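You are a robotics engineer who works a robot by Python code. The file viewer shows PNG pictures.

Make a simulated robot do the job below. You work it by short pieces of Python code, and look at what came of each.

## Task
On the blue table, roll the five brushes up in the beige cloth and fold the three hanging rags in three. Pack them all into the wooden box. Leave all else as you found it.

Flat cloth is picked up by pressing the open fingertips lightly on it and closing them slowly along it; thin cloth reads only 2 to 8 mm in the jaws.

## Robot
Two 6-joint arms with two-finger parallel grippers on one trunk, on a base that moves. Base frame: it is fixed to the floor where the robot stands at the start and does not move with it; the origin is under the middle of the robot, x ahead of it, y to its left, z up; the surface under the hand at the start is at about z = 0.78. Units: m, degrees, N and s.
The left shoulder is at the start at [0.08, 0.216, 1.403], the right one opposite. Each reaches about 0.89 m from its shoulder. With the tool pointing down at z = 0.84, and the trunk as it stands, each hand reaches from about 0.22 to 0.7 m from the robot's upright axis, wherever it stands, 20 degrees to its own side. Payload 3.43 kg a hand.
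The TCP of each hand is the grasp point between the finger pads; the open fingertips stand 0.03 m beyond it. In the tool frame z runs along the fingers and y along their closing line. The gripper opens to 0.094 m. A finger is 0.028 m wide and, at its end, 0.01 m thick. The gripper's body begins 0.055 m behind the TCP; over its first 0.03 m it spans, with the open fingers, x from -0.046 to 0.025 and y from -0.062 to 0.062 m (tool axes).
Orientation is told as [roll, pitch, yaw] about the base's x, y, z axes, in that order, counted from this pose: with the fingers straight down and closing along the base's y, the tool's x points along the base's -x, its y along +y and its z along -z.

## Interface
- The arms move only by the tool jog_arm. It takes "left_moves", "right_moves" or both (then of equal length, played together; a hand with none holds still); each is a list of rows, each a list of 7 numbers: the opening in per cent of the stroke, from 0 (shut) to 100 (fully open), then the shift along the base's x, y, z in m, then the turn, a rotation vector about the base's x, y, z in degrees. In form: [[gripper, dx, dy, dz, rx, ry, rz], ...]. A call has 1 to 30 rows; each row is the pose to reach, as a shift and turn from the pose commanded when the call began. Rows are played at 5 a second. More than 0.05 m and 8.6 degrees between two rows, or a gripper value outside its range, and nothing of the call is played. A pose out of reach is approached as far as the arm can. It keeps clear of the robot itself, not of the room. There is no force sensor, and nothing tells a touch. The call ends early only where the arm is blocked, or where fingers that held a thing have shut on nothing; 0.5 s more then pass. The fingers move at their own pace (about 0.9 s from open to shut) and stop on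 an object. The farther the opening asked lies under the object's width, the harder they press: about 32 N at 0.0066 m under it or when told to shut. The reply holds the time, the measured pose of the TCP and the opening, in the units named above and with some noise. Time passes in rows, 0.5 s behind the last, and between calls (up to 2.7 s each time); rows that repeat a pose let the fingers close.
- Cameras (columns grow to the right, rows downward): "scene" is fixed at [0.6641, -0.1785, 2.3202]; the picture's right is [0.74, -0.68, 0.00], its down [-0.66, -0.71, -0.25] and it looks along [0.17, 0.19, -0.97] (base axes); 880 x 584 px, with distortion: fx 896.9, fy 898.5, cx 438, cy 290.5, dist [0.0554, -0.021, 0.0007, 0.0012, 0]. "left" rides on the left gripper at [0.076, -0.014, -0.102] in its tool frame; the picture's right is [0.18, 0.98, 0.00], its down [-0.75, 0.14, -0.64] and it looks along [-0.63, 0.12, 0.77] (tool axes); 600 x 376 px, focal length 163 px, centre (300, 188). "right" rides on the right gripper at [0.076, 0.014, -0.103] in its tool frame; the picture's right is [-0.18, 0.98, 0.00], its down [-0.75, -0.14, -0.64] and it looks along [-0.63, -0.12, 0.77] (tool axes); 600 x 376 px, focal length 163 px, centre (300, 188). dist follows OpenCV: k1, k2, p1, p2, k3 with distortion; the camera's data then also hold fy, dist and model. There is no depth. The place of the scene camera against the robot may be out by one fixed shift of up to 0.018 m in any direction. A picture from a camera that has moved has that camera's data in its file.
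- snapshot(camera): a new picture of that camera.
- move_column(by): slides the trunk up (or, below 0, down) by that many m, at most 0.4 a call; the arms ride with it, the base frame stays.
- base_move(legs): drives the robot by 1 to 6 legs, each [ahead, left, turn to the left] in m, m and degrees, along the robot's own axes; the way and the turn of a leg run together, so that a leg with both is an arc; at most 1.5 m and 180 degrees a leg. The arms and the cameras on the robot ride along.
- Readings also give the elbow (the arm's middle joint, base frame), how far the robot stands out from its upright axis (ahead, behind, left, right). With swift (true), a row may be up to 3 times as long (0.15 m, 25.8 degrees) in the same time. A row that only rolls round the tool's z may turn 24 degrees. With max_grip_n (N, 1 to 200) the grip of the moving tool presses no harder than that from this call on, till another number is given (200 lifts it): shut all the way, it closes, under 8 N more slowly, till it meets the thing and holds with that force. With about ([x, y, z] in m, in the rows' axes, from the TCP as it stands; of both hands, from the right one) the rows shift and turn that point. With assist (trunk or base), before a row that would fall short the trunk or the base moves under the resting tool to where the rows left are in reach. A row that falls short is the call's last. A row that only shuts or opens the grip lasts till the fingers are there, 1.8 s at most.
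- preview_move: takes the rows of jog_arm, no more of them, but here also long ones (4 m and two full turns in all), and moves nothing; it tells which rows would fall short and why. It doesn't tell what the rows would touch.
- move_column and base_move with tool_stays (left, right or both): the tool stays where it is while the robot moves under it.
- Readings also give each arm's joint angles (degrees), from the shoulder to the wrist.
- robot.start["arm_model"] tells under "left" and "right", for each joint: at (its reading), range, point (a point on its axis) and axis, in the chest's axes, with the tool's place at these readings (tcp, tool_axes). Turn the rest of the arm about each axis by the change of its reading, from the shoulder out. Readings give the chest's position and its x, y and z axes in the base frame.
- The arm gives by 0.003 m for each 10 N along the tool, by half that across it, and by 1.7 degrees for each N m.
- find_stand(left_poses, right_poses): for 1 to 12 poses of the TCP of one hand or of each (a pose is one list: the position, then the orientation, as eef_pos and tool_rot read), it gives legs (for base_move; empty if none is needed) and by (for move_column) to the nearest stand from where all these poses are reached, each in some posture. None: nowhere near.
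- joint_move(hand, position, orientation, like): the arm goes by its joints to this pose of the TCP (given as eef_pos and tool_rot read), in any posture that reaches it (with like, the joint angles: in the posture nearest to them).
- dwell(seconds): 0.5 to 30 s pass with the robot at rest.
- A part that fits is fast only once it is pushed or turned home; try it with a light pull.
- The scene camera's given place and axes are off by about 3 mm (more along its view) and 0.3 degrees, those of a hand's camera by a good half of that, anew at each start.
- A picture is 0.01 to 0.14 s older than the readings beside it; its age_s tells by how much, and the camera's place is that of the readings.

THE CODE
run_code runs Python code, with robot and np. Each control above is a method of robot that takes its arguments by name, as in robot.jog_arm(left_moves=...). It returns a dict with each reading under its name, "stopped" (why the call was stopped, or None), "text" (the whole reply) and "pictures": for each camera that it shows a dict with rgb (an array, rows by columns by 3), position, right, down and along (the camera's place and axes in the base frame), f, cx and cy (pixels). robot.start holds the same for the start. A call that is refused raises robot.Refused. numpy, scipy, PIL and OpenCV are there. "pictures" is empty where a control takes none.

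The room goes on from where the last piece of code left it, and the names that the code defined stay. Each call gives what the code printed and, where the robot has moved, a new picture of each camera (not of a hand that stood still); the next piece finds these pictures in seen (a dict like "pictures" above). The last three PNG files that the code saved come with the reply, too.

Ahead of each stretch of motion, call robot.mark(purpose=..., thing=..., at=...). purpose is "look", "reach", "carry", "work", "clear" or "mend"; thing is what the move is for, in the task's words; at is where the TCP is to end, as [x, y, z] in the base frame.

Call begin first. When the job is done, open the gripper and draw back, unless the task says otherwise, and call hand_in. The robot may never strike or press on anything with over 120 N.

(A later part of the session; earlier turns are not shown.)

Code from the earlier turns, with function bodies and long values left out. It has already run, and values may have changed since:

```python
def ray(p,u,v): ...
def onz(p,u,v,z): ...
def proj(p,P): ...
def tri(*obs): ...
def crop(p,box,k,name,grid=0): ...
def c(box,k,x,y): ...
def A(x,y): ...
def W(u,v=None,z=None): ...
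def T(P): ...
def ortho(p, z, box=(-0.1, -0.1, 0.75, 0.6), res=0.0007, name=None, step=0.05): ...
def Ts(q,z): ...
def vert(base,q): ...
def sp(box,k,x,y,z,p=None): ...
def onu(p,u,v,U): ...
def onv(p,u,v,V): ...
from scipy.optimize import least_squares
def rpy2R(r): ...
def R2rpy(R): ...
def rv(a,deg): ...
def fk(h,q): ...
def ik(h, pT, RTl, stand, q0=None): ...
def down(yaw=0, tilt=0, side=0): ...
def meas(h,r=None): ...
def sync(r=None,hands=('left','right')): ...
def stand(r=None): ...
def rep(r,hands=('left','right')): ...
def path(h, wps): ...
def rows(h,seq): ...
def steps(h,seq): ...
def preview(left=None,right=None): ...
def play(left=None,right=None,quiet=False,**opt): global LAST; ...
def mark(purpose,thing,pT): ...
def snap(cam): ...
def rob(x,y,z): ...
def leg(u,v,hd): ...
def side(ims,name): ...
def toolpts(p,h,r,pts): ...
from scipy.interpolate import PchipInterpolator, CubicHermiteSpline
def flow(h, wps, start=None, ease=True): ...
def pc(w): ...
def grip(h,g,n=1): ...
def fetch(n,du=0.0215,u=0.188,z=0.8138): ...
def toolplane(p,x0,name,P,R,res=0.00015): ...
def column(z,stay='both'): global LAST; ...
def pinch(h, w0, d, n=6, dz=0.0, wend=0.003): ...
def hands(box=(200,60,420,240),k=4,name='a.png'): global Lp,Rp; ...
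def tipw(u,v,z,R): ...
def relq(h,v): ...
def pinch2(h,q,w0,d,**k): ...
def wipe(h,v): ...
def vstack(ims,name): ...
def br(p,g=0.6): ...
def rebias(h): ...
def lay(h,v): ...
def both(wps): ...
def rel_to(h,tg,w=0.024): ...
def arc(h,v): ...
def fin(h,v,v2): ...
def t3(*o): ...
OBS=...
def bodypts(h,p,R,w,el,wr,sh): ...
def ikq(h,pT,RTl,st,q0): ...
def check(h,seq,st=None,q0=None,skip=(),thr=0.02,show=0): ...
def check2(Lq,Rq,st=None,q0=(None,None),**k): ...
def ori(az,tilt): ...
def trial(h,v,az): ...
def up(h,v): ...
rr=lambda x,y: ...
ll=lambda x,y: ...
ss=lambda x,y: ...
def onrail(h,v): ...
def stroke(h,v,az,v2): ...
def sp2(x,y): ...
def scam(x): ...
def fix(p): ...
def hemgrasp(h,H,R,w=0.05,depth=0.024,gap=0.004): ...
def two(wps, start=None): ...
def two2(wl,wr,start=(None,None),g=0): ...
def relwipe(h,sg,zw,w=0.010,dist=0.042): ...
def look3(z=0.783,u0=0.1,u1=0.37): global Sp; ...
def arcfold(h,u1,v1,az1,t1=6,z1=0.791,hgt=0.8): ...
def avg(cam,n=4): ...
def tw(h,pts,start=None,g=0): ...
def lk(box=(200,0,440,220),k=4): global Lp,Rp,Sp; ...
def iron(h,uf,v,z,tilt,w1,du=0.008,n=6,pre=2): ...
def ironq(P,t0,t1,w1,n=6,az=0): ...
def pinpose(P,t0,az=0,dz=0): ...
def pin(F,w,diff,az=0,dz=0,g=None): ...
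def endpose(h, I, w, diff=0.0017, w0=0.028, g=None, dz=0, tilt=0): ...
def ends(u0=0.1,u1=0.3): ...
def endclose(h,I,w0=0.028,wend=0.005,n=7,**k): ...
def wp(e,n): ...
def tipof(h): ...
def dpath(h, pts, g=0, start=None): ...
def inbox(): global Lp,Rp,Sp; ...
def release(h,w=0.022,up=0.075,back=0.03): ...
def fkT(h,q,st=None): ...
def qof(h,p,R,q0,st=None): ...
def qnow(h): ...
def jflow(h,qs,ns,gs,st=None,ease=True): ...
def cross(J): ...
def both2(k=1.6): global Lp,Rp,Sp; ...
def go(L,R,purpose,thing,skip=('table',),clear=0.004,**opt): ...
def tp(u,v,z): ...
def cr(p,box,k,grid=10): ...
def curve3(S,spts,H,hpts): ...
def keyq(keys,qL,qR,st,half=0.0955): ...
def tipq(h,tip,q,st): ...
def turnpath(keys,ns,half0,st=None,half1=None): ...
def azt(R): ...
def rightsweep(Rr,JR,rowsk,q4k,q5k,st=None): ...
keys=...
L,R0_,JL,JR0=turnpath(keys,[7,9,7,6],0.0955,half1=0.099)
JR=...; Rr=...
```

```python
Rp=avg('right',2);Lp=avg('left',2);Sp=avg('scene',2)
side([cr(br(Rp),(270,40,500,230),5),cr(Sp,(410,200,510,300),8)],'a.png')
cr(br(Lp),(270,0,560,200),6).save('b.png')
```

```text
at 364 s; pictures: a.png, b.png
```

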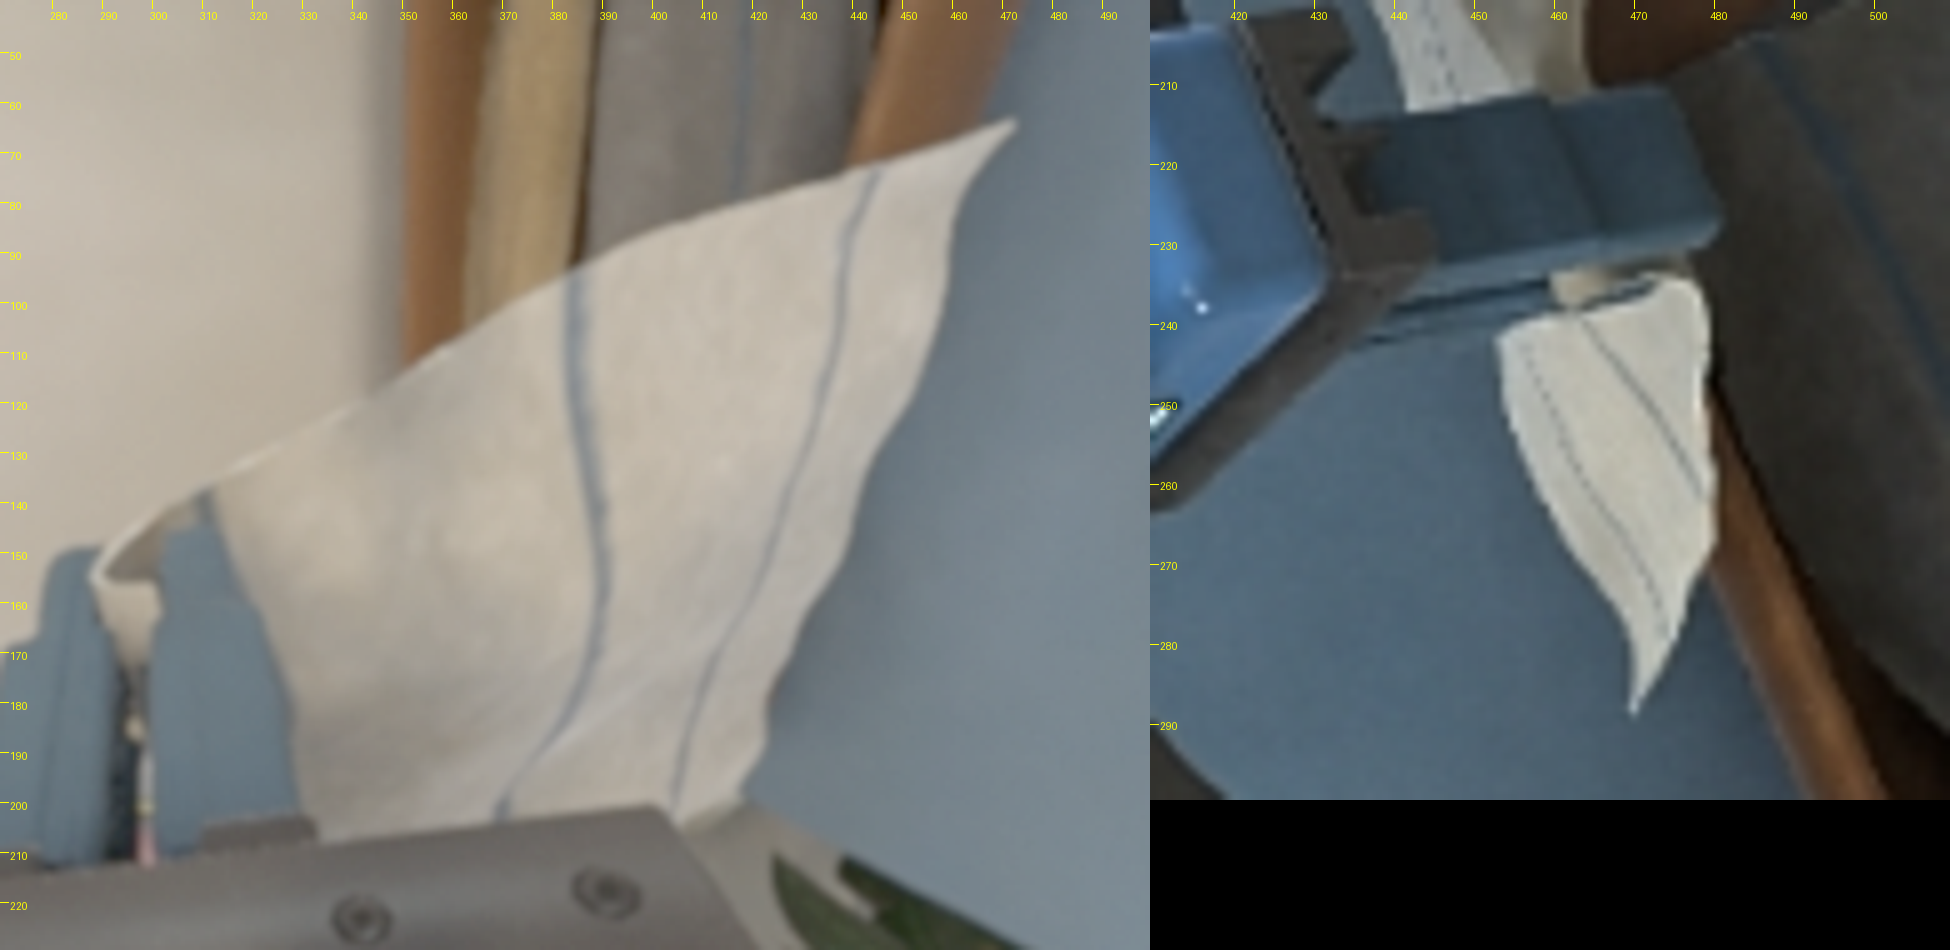

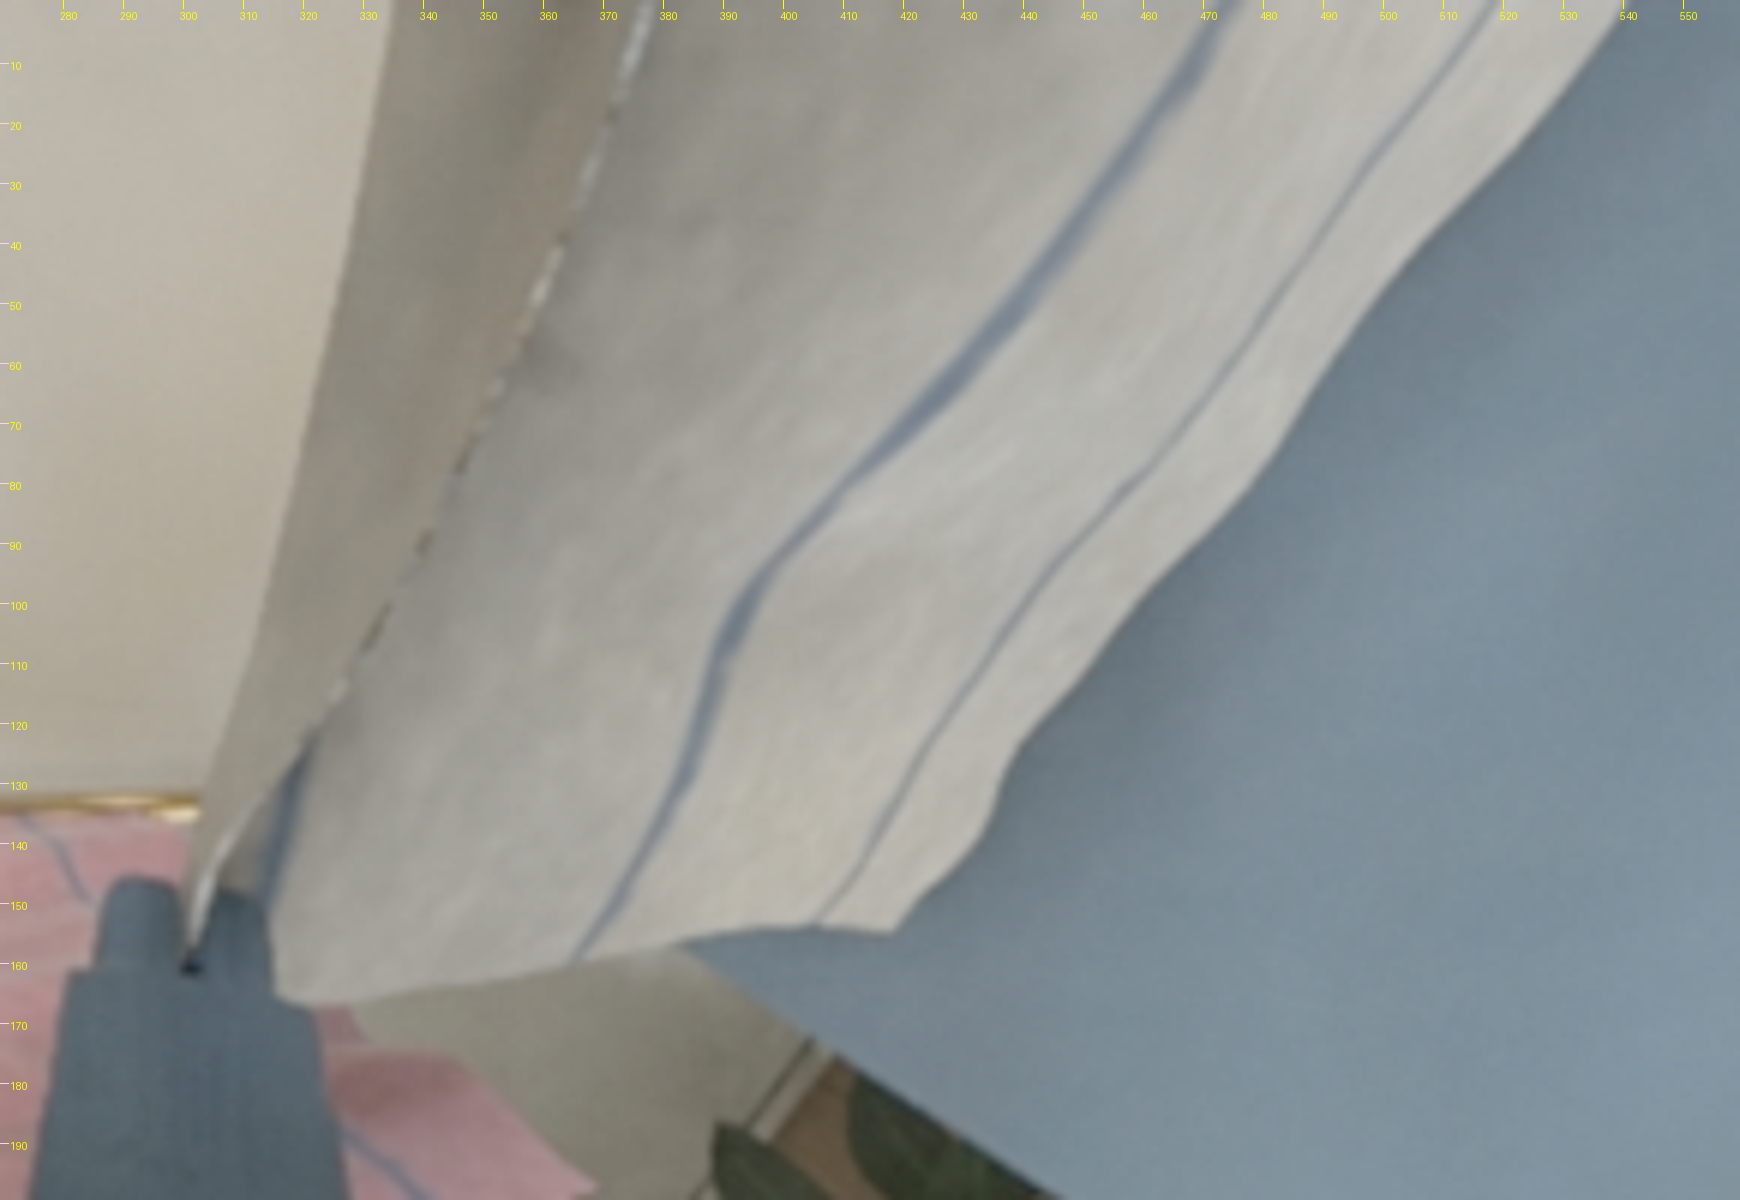

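```python
print(t3((Rp,473,63.7),(Sp,470,289)))
wps=[(0.335,0.291,0.099,1.085,57,0,2),(0.324,0.295,0.099,1.042,51,0,2),(0.292,0.295,0.099,1.016,45,0,2),(0.21,0.295,0.099,0.937,31,0,5),(0.118,0.295,0.099,0.855,17,0,6)]
Lq,Rq=two(wps)
go(Lq,Rq,'work','white rag: lay it on the table for the first fold',skip=())
look3(0.782,0.08,0.37)
```

```text
(array([0.3316, 0.1621, 0.8626]), [0.001, 0.001])
left end q [  20.   -7.  132.    6. -109.   73.] max joint step 3.0 near: {'pink': (0.018, 'body', 4), 'rail': (0.019, 'body', 7)}
right end q [ -52.   14.  107.  -14. -109.  -44.] max joint step 3.0 near: {}
t 368.7 stopped None
  left [0.1086 0.3937 0.8844] err mm [-0.7 -0.3  0.7] deg [ 0.   0.2 -0. ] w 0.002 q [19.9, -7.0, 0.0, 132.3, 5.9, -109.3, 73.0]
  right [0.1092 0.1961 0.8831] err mm [-0.   0.1 -0.6] deg [-0.1 -0.2  0.1] w 0.0094 q [-51.8, 14.0, 0.0, 106.6, -14.2, -109.3, -44.6]
at 369 s; pictures: scene, right, left, a.png, b.png
```

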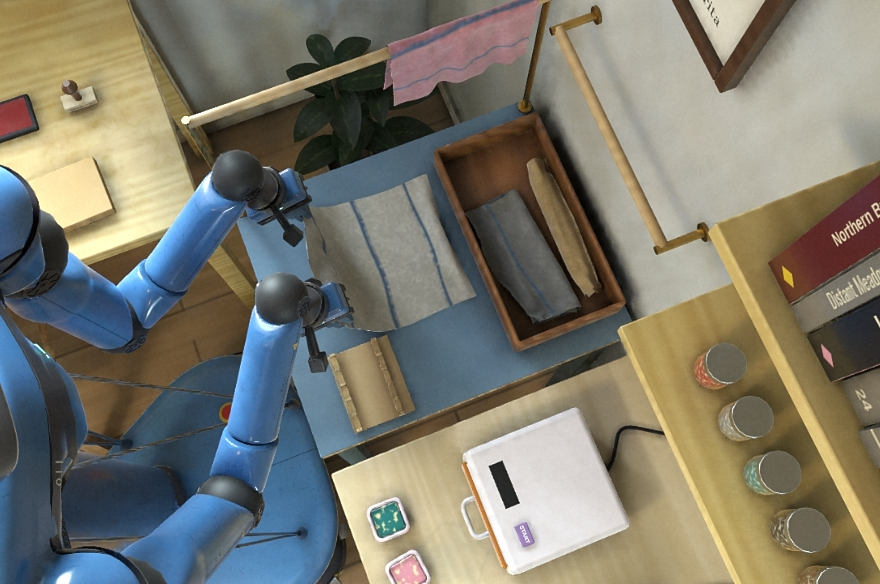

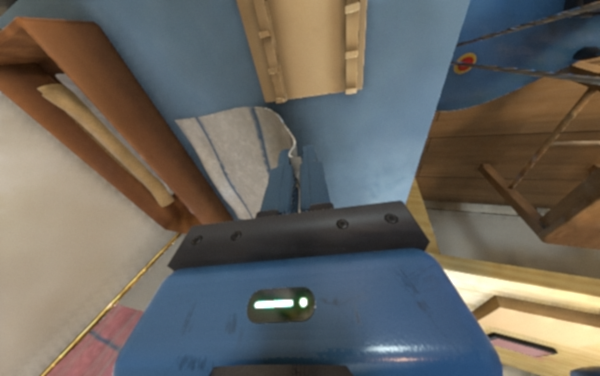

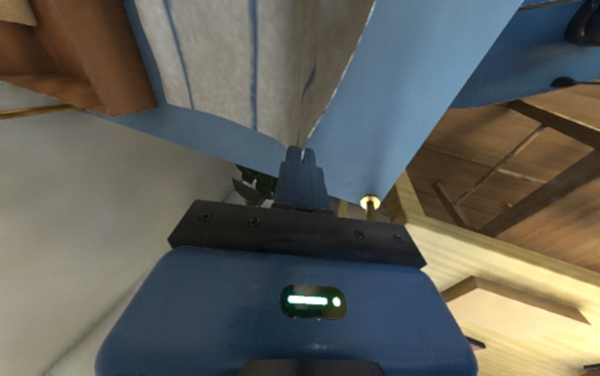

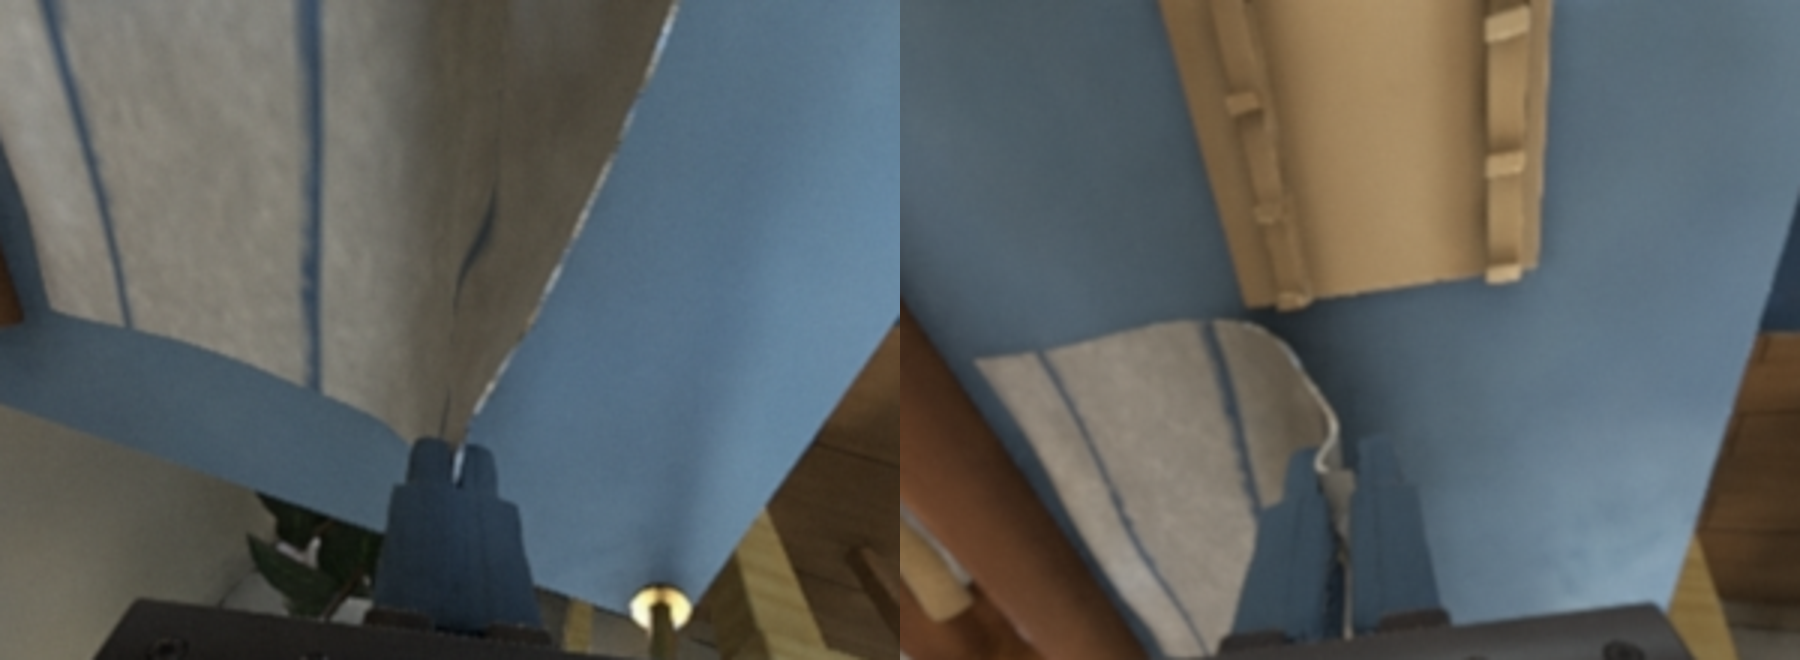

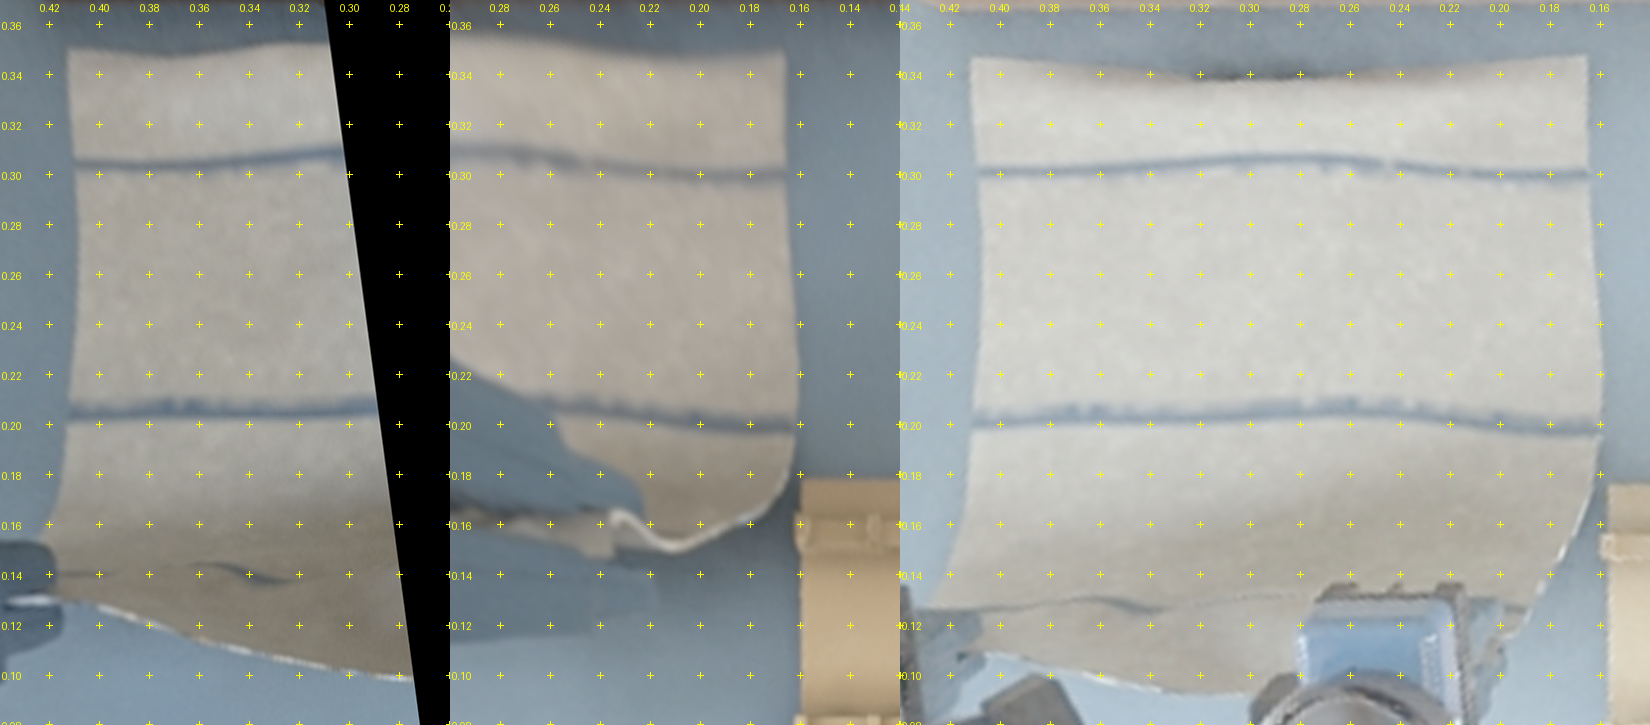

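```python
look3(0.783,0.1,0.37)
both2()
```

```text
at 369 s; pictures: b.png, a.png
```

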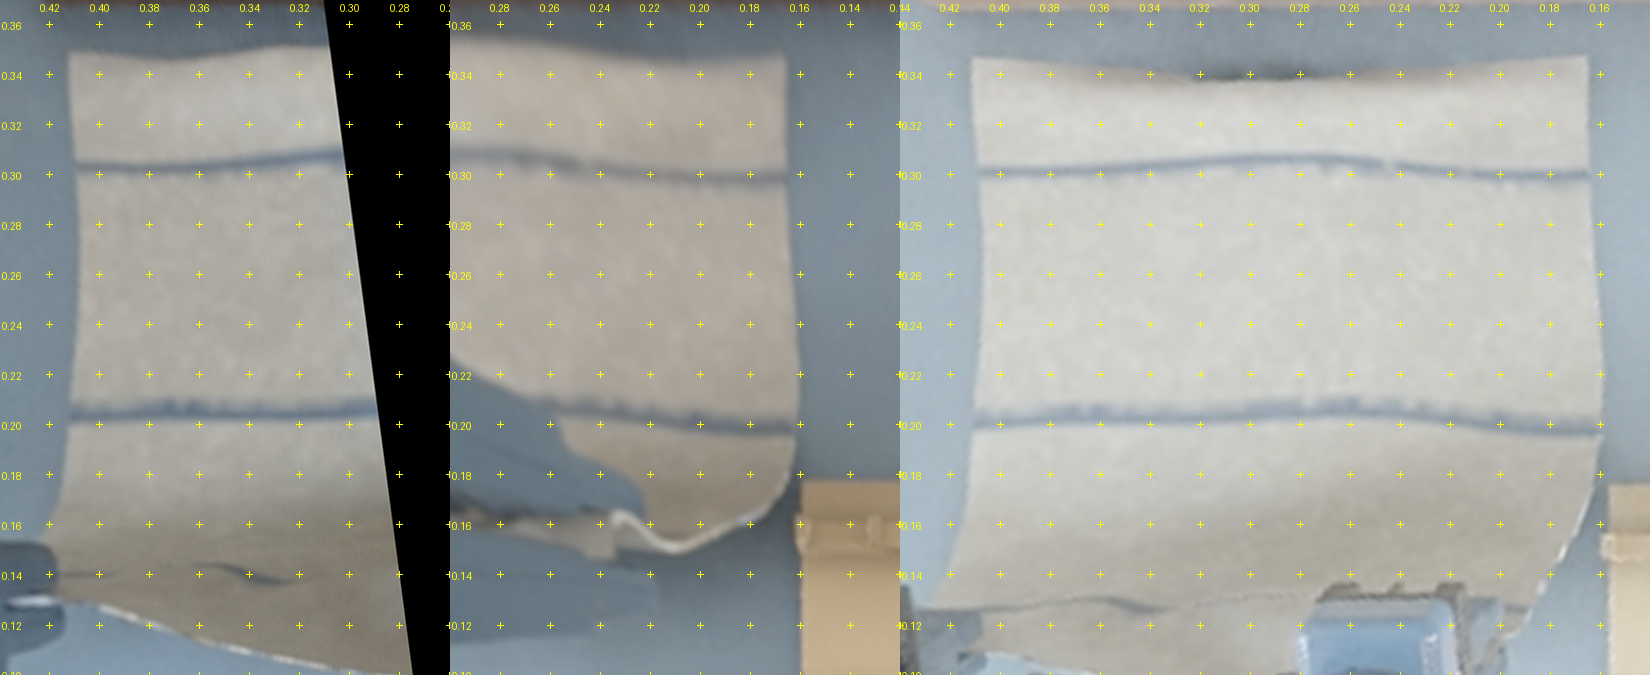

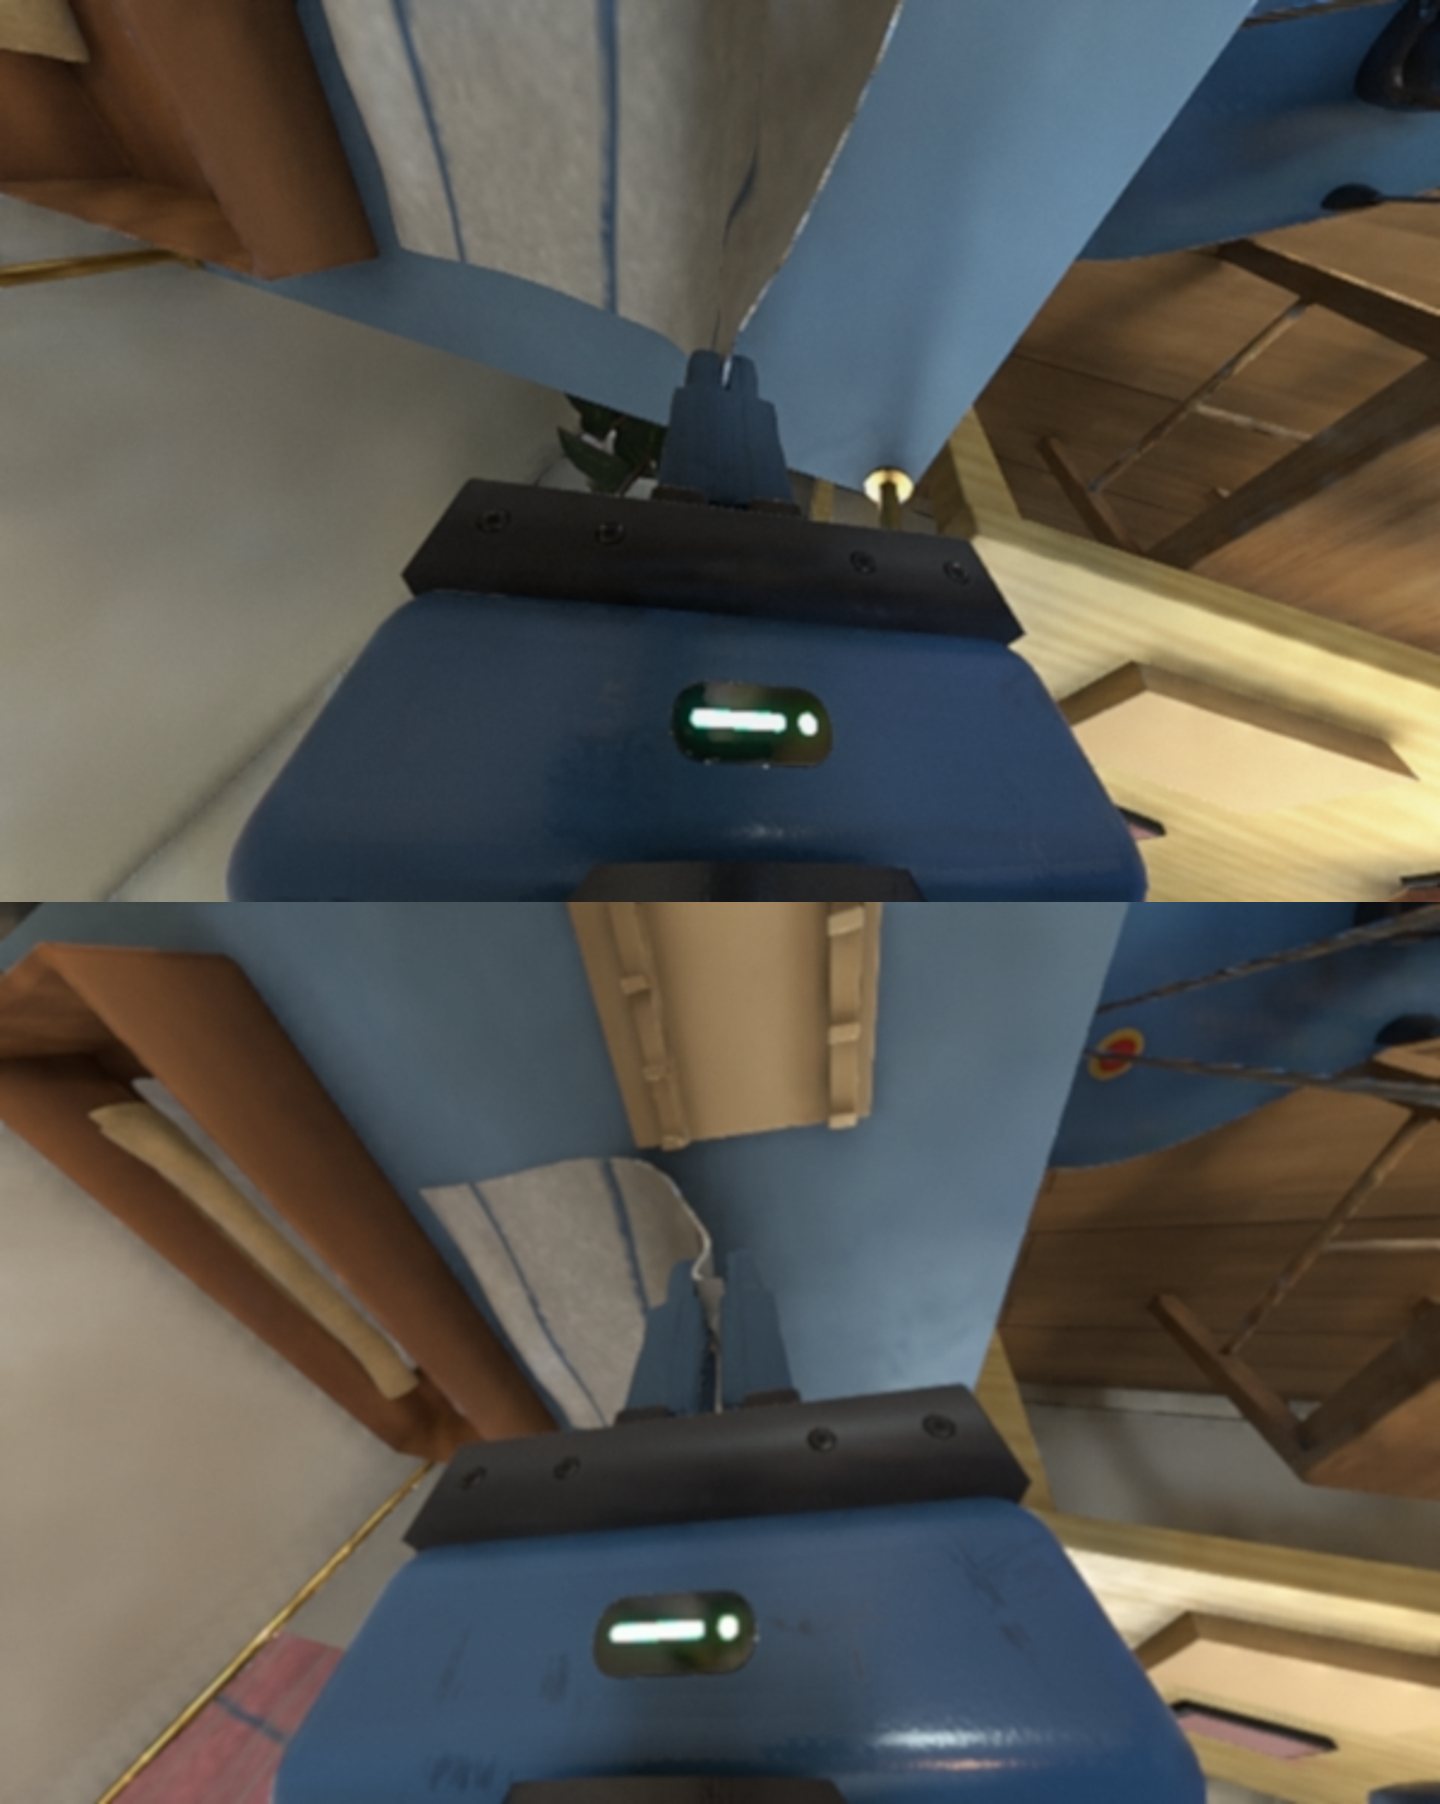

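```python
L,R=two2([(0.086,0.402,0.851,25,6)],[(0.086,0.192,0.851,25,6)])
print(preview(L,R))
print(check2(L,R,skip=('table',)))
```

```text
left 6 max step [0.008 1.333]
right 6 max step [0.008 1.333]
right hand would fall short: row 5, 6 (row 5: the arm would meet the robot's body; short by 0.005 m and 1.0 degrees; no clear posture reaches the last pose from here; it does with the base 0.0 m ahead and 0.1 to the left; it does with the tool turned by [5.0, 14.0, 0.0] degrees about the base axes; with assist the robot looks for a place from which the rows are in reach)
{'stopped': None, 'text': "right hand would fall short: row 5, 6 (row 5: the arm would meet the robot's body; short by 0.005 m and 1.0 degrees; no clear posture reaches the last pose from here; it does with the base 0.0 m ahead and 0.1 to the left; it does with the tool turned by [5.0, 14.0, 0.0] degrees about the base axes; with assist the robot looks for a place from which the rows are in reach)", 'right hand would fall short': "row 5, 6 (row 5: the arm would meet the robot's body; short by 0.005 m and 1.0 degrees; no clear posture reaches the last pose from here; it does with the base 0.0 m ahead and 0.1 to the left; it does with the tool turned by [5.0, 14.0, 0.0] degrees about the base axes; with assist the robot looks for a place from which the rows are in reach)", 'pictures': {}}
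left end q [ 28. -17. 138.  11. -98.  66.] max joint step 2.0 near: {'post1': (0.015, 'body', 6)}
right end q [ -59.    7.  113.  -22. -105.  -40.] max joint step 1.4 near: {}
arms apart min 0.053 row 1
(array([ 27.5276, -17.4113, 137.9109,  11.2868, -97.856 ,  66.4794]), array([ -58.8249,    7.4242,  112.6126,  -21.9479, -105.2613,  -39.9964]))
at 369 s; pictures: scene
```

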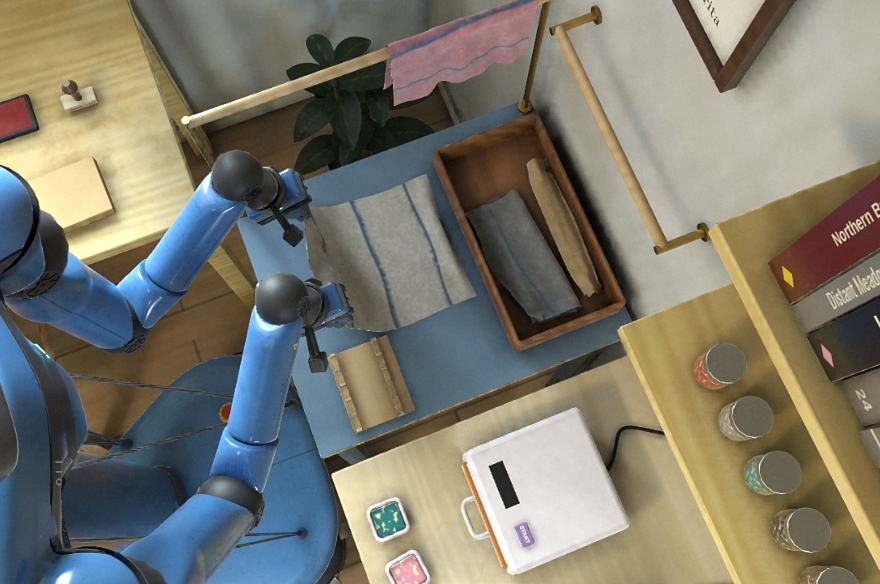

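```python
import io,contextlib
def pv(L,R):
    kw={h+'_moves':rows(h,q) for h,q in (('left',L),('right',R)) if q}
    r=robot.preview_move(**kw); return r['text'][:160]
for (u,z,tl,tr) in ((0.086,0.851,20,15),(0.082,0.842,18,14),(0.080,0.835,17,12),(0.076,0.83,17,12)):
    L,R=two2([(u,0.402,z,tl,6)],[(u,0.192,z,tr,6)])
    print(u,z,tl,tr,pv(L,R)); check2(L,R,skip=('table',))
```

```text
0.086 0.851 20 15 every row is in reach
left end q [  25.  -14.  137.    9. -104.   68.] max joint step 1.4 near: {'post1': (0.015, 'body', 6)}
right end q [ -54.   11.  110.  -13. -112.  -42.] max joint step 0.8 near: {}
arms apart min 0.053 row 1
0.082 0.842 18 14 every row is in reach
left end q [  25.  -14.  135.    8. -105.   68.] max joint step 1.4 near: {'post1': (0.015, 'body', 6)}
right end q [ -54.   11.  109.  -12. -111.  -41.] max joint step 0.7 near: {}
arms apart min 0.053 row 1
0.08 0.835 17 12 every row is in reach
left end q [  25.  -14.  134.    7. -105.   68.] max joint step 1.5 near: {'post1': (0.015, 'body', 6)}
right end q [ -53.   11.  108.  -10. -111.  -41.] max joint step 0.8 near: {}
arms apart min 0.053 row 1
0.076 0.83 17 12 every row is in reach
left end q [  25.  -15.  134.    7. -104.   68.] max joint step 1.7 near: {'post1': (0.015, 'body', 6)}
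right end q [ -54.   10.  108.  -10. -111.  -41.] max joint step 0.9 near: {}
arms apart min 0.053 row 1
at 369 s; pictures: scene
```

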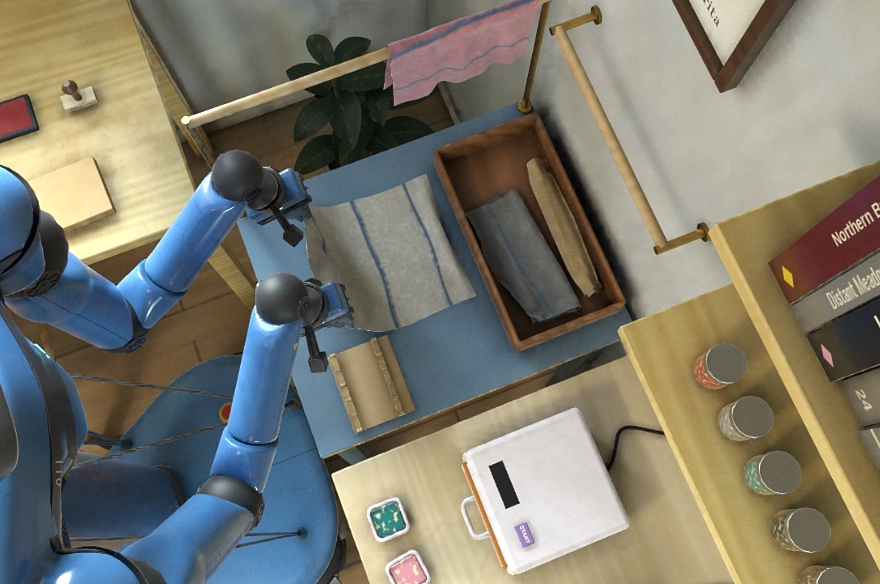

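```python
L,R=two2([(0.084,0.400,0.845,18,6)],[(0.084,0.191,0.845,15,6)])
go(L,R,'work','white rag',max_grip_n=15)
look3(0.783,0.06,0.37)
```

```text
left end q [  24.  -13.  136.    8. -106.   69.] max joint step 1.3 near: {'post1': (0.017, 'body', 6)}
right end q [ -54.   11.  110.  -13. -111.  -42.] max joint step 0.8 near: {}
t 370.2 stopped None
  left [0.0741 0.3993 0.8741] err mm [-0.6 -0.7  0.6] deg [0.2 0.4 0.5] w 0.002 q [24.0, -13.3, 0.0, 135.8, 7.0, -106.0, 69.6]
  right [0.0758 0.1907 0.8741] err mm [-0.5 -0.3  0.1] deg [ 0.3 -0.2  0.2] w 0.0094 q [-54.3, 10.5, 0.0, 110.1, -12.9, -110.9, -41.8]
at 370 s; pictures: scene, right, left, a.png, b.png
```

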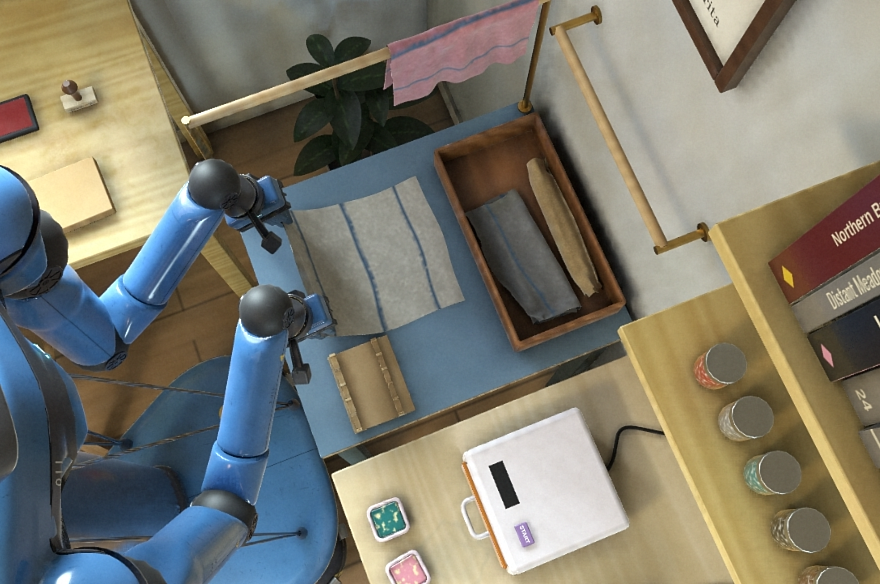

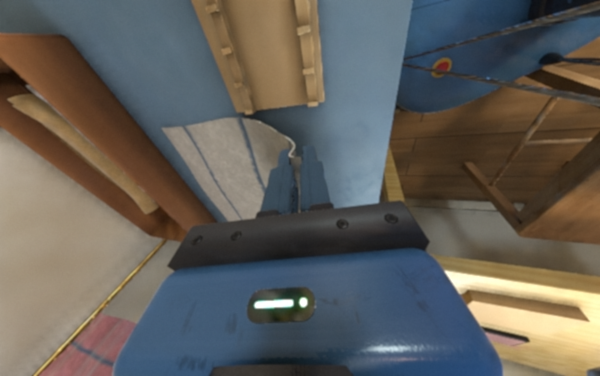

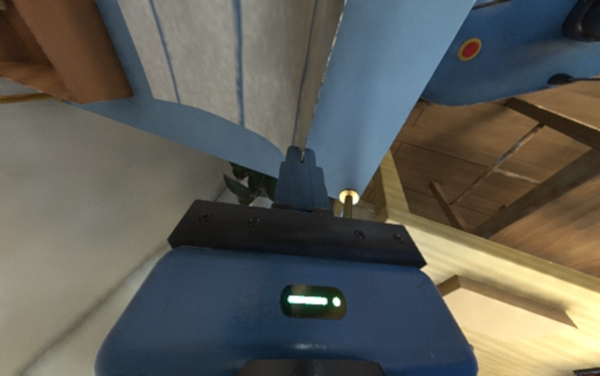

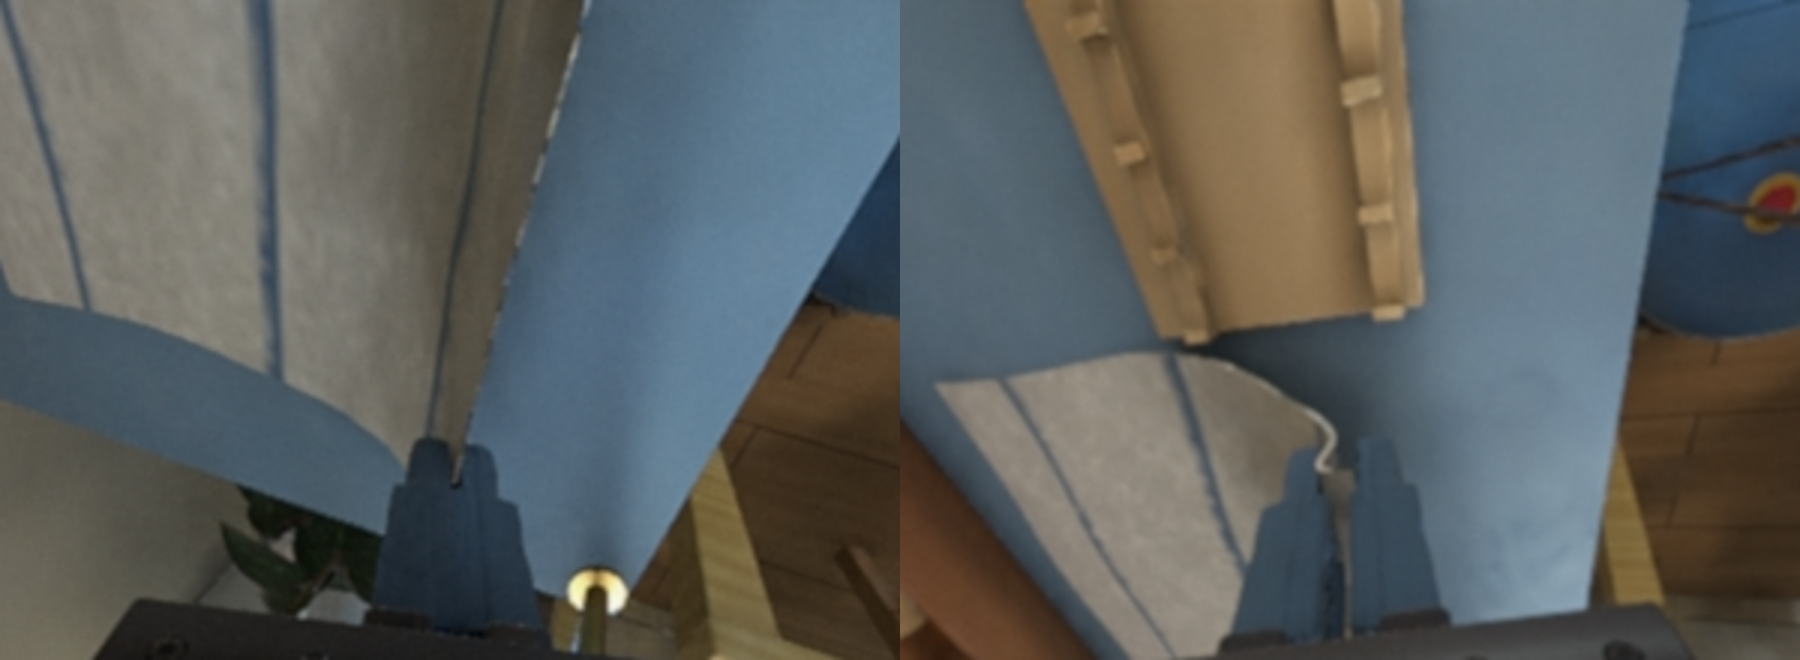

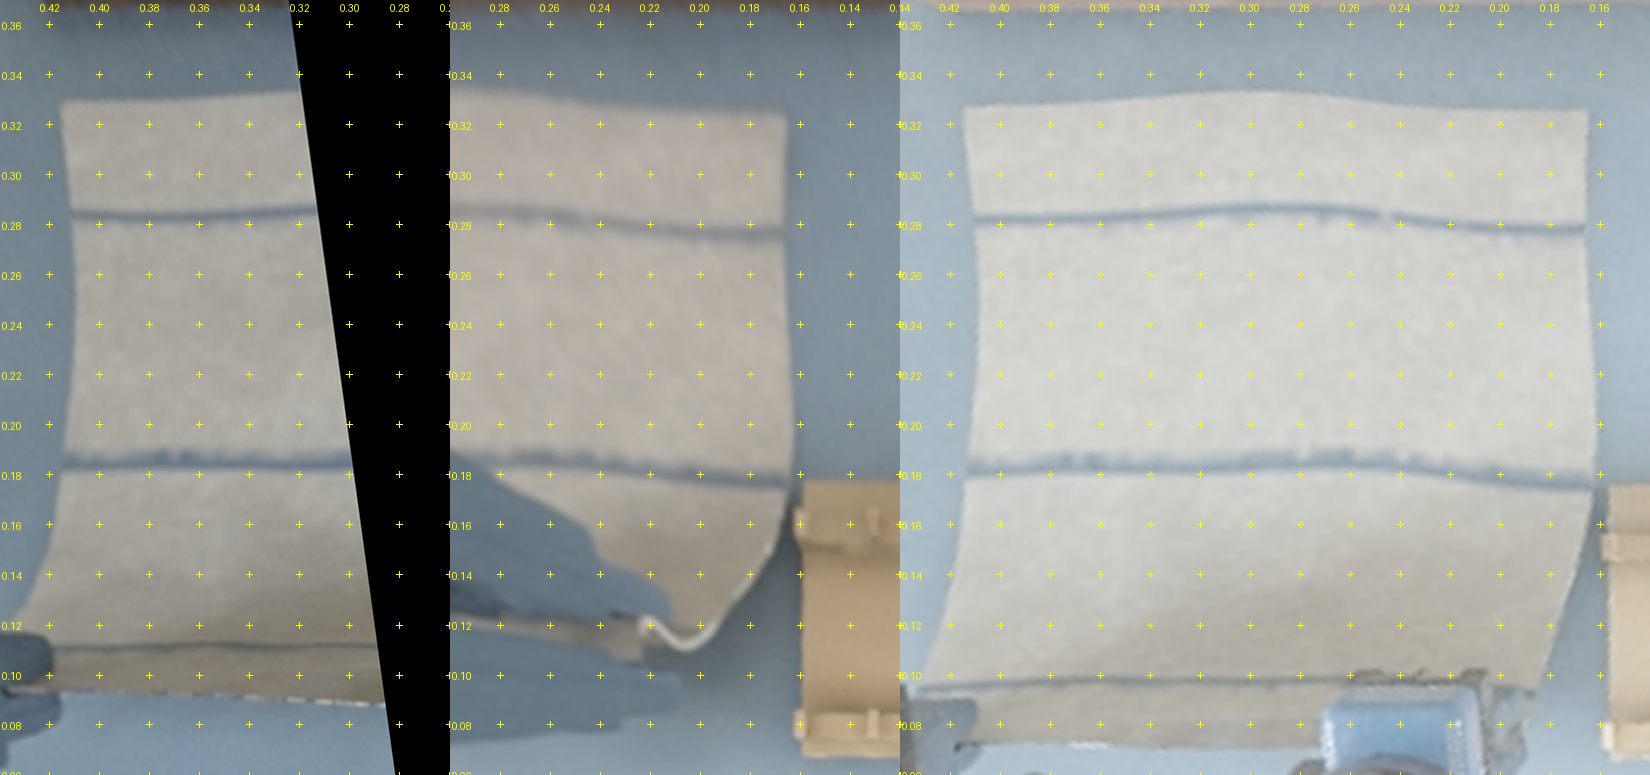

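```python
L=tw('left',[(0.128,0.398,0.840,14,0,4),(0.165,0.396,0.821,8,0,4),(0.195,0.395,0.791,3,0,5)])
R=tw('right',[(0.126,0.187,0.840,12,0,4),(0.162,0.184,0.821,7,0,4),(0.190,0.183,0.791,2,0,5)])
go(L,R,'work','white rag',max_grip_n=15)
look3(0.785,0.08,0.35)
```

```text
left end q [  14.    9.  103.    1. -109.   77.] max joint step 3.1 near: {'post1': (0.017, 'body', 1)}
right end q [ -39.   25.   81.   -1. -104.  -52.] max joint step 2.9 near: {'rack': (0.012, 'finger', 12)}
t 373.3 stopped None
  left [0.1936 0.394  0.8219] err mm [ 0.2 -1.   0.9] deg [0.1 0.3 0.3] w 0.002 q [13.4, 9.2, 0.0, 103.2, 0.5, -109.8, 77.2]
  right [0.1894 0.1829 0.8211] err mm [ 0.4 -0.1  0.1] deg [0.4 0.1 0.3] w 0.0094 q [-38.7, 24.6, 0.0, 80.9, -0.9, -103.7, -52.0]
at 373 s; pictures: scene, right, left, a.png, b.png
```

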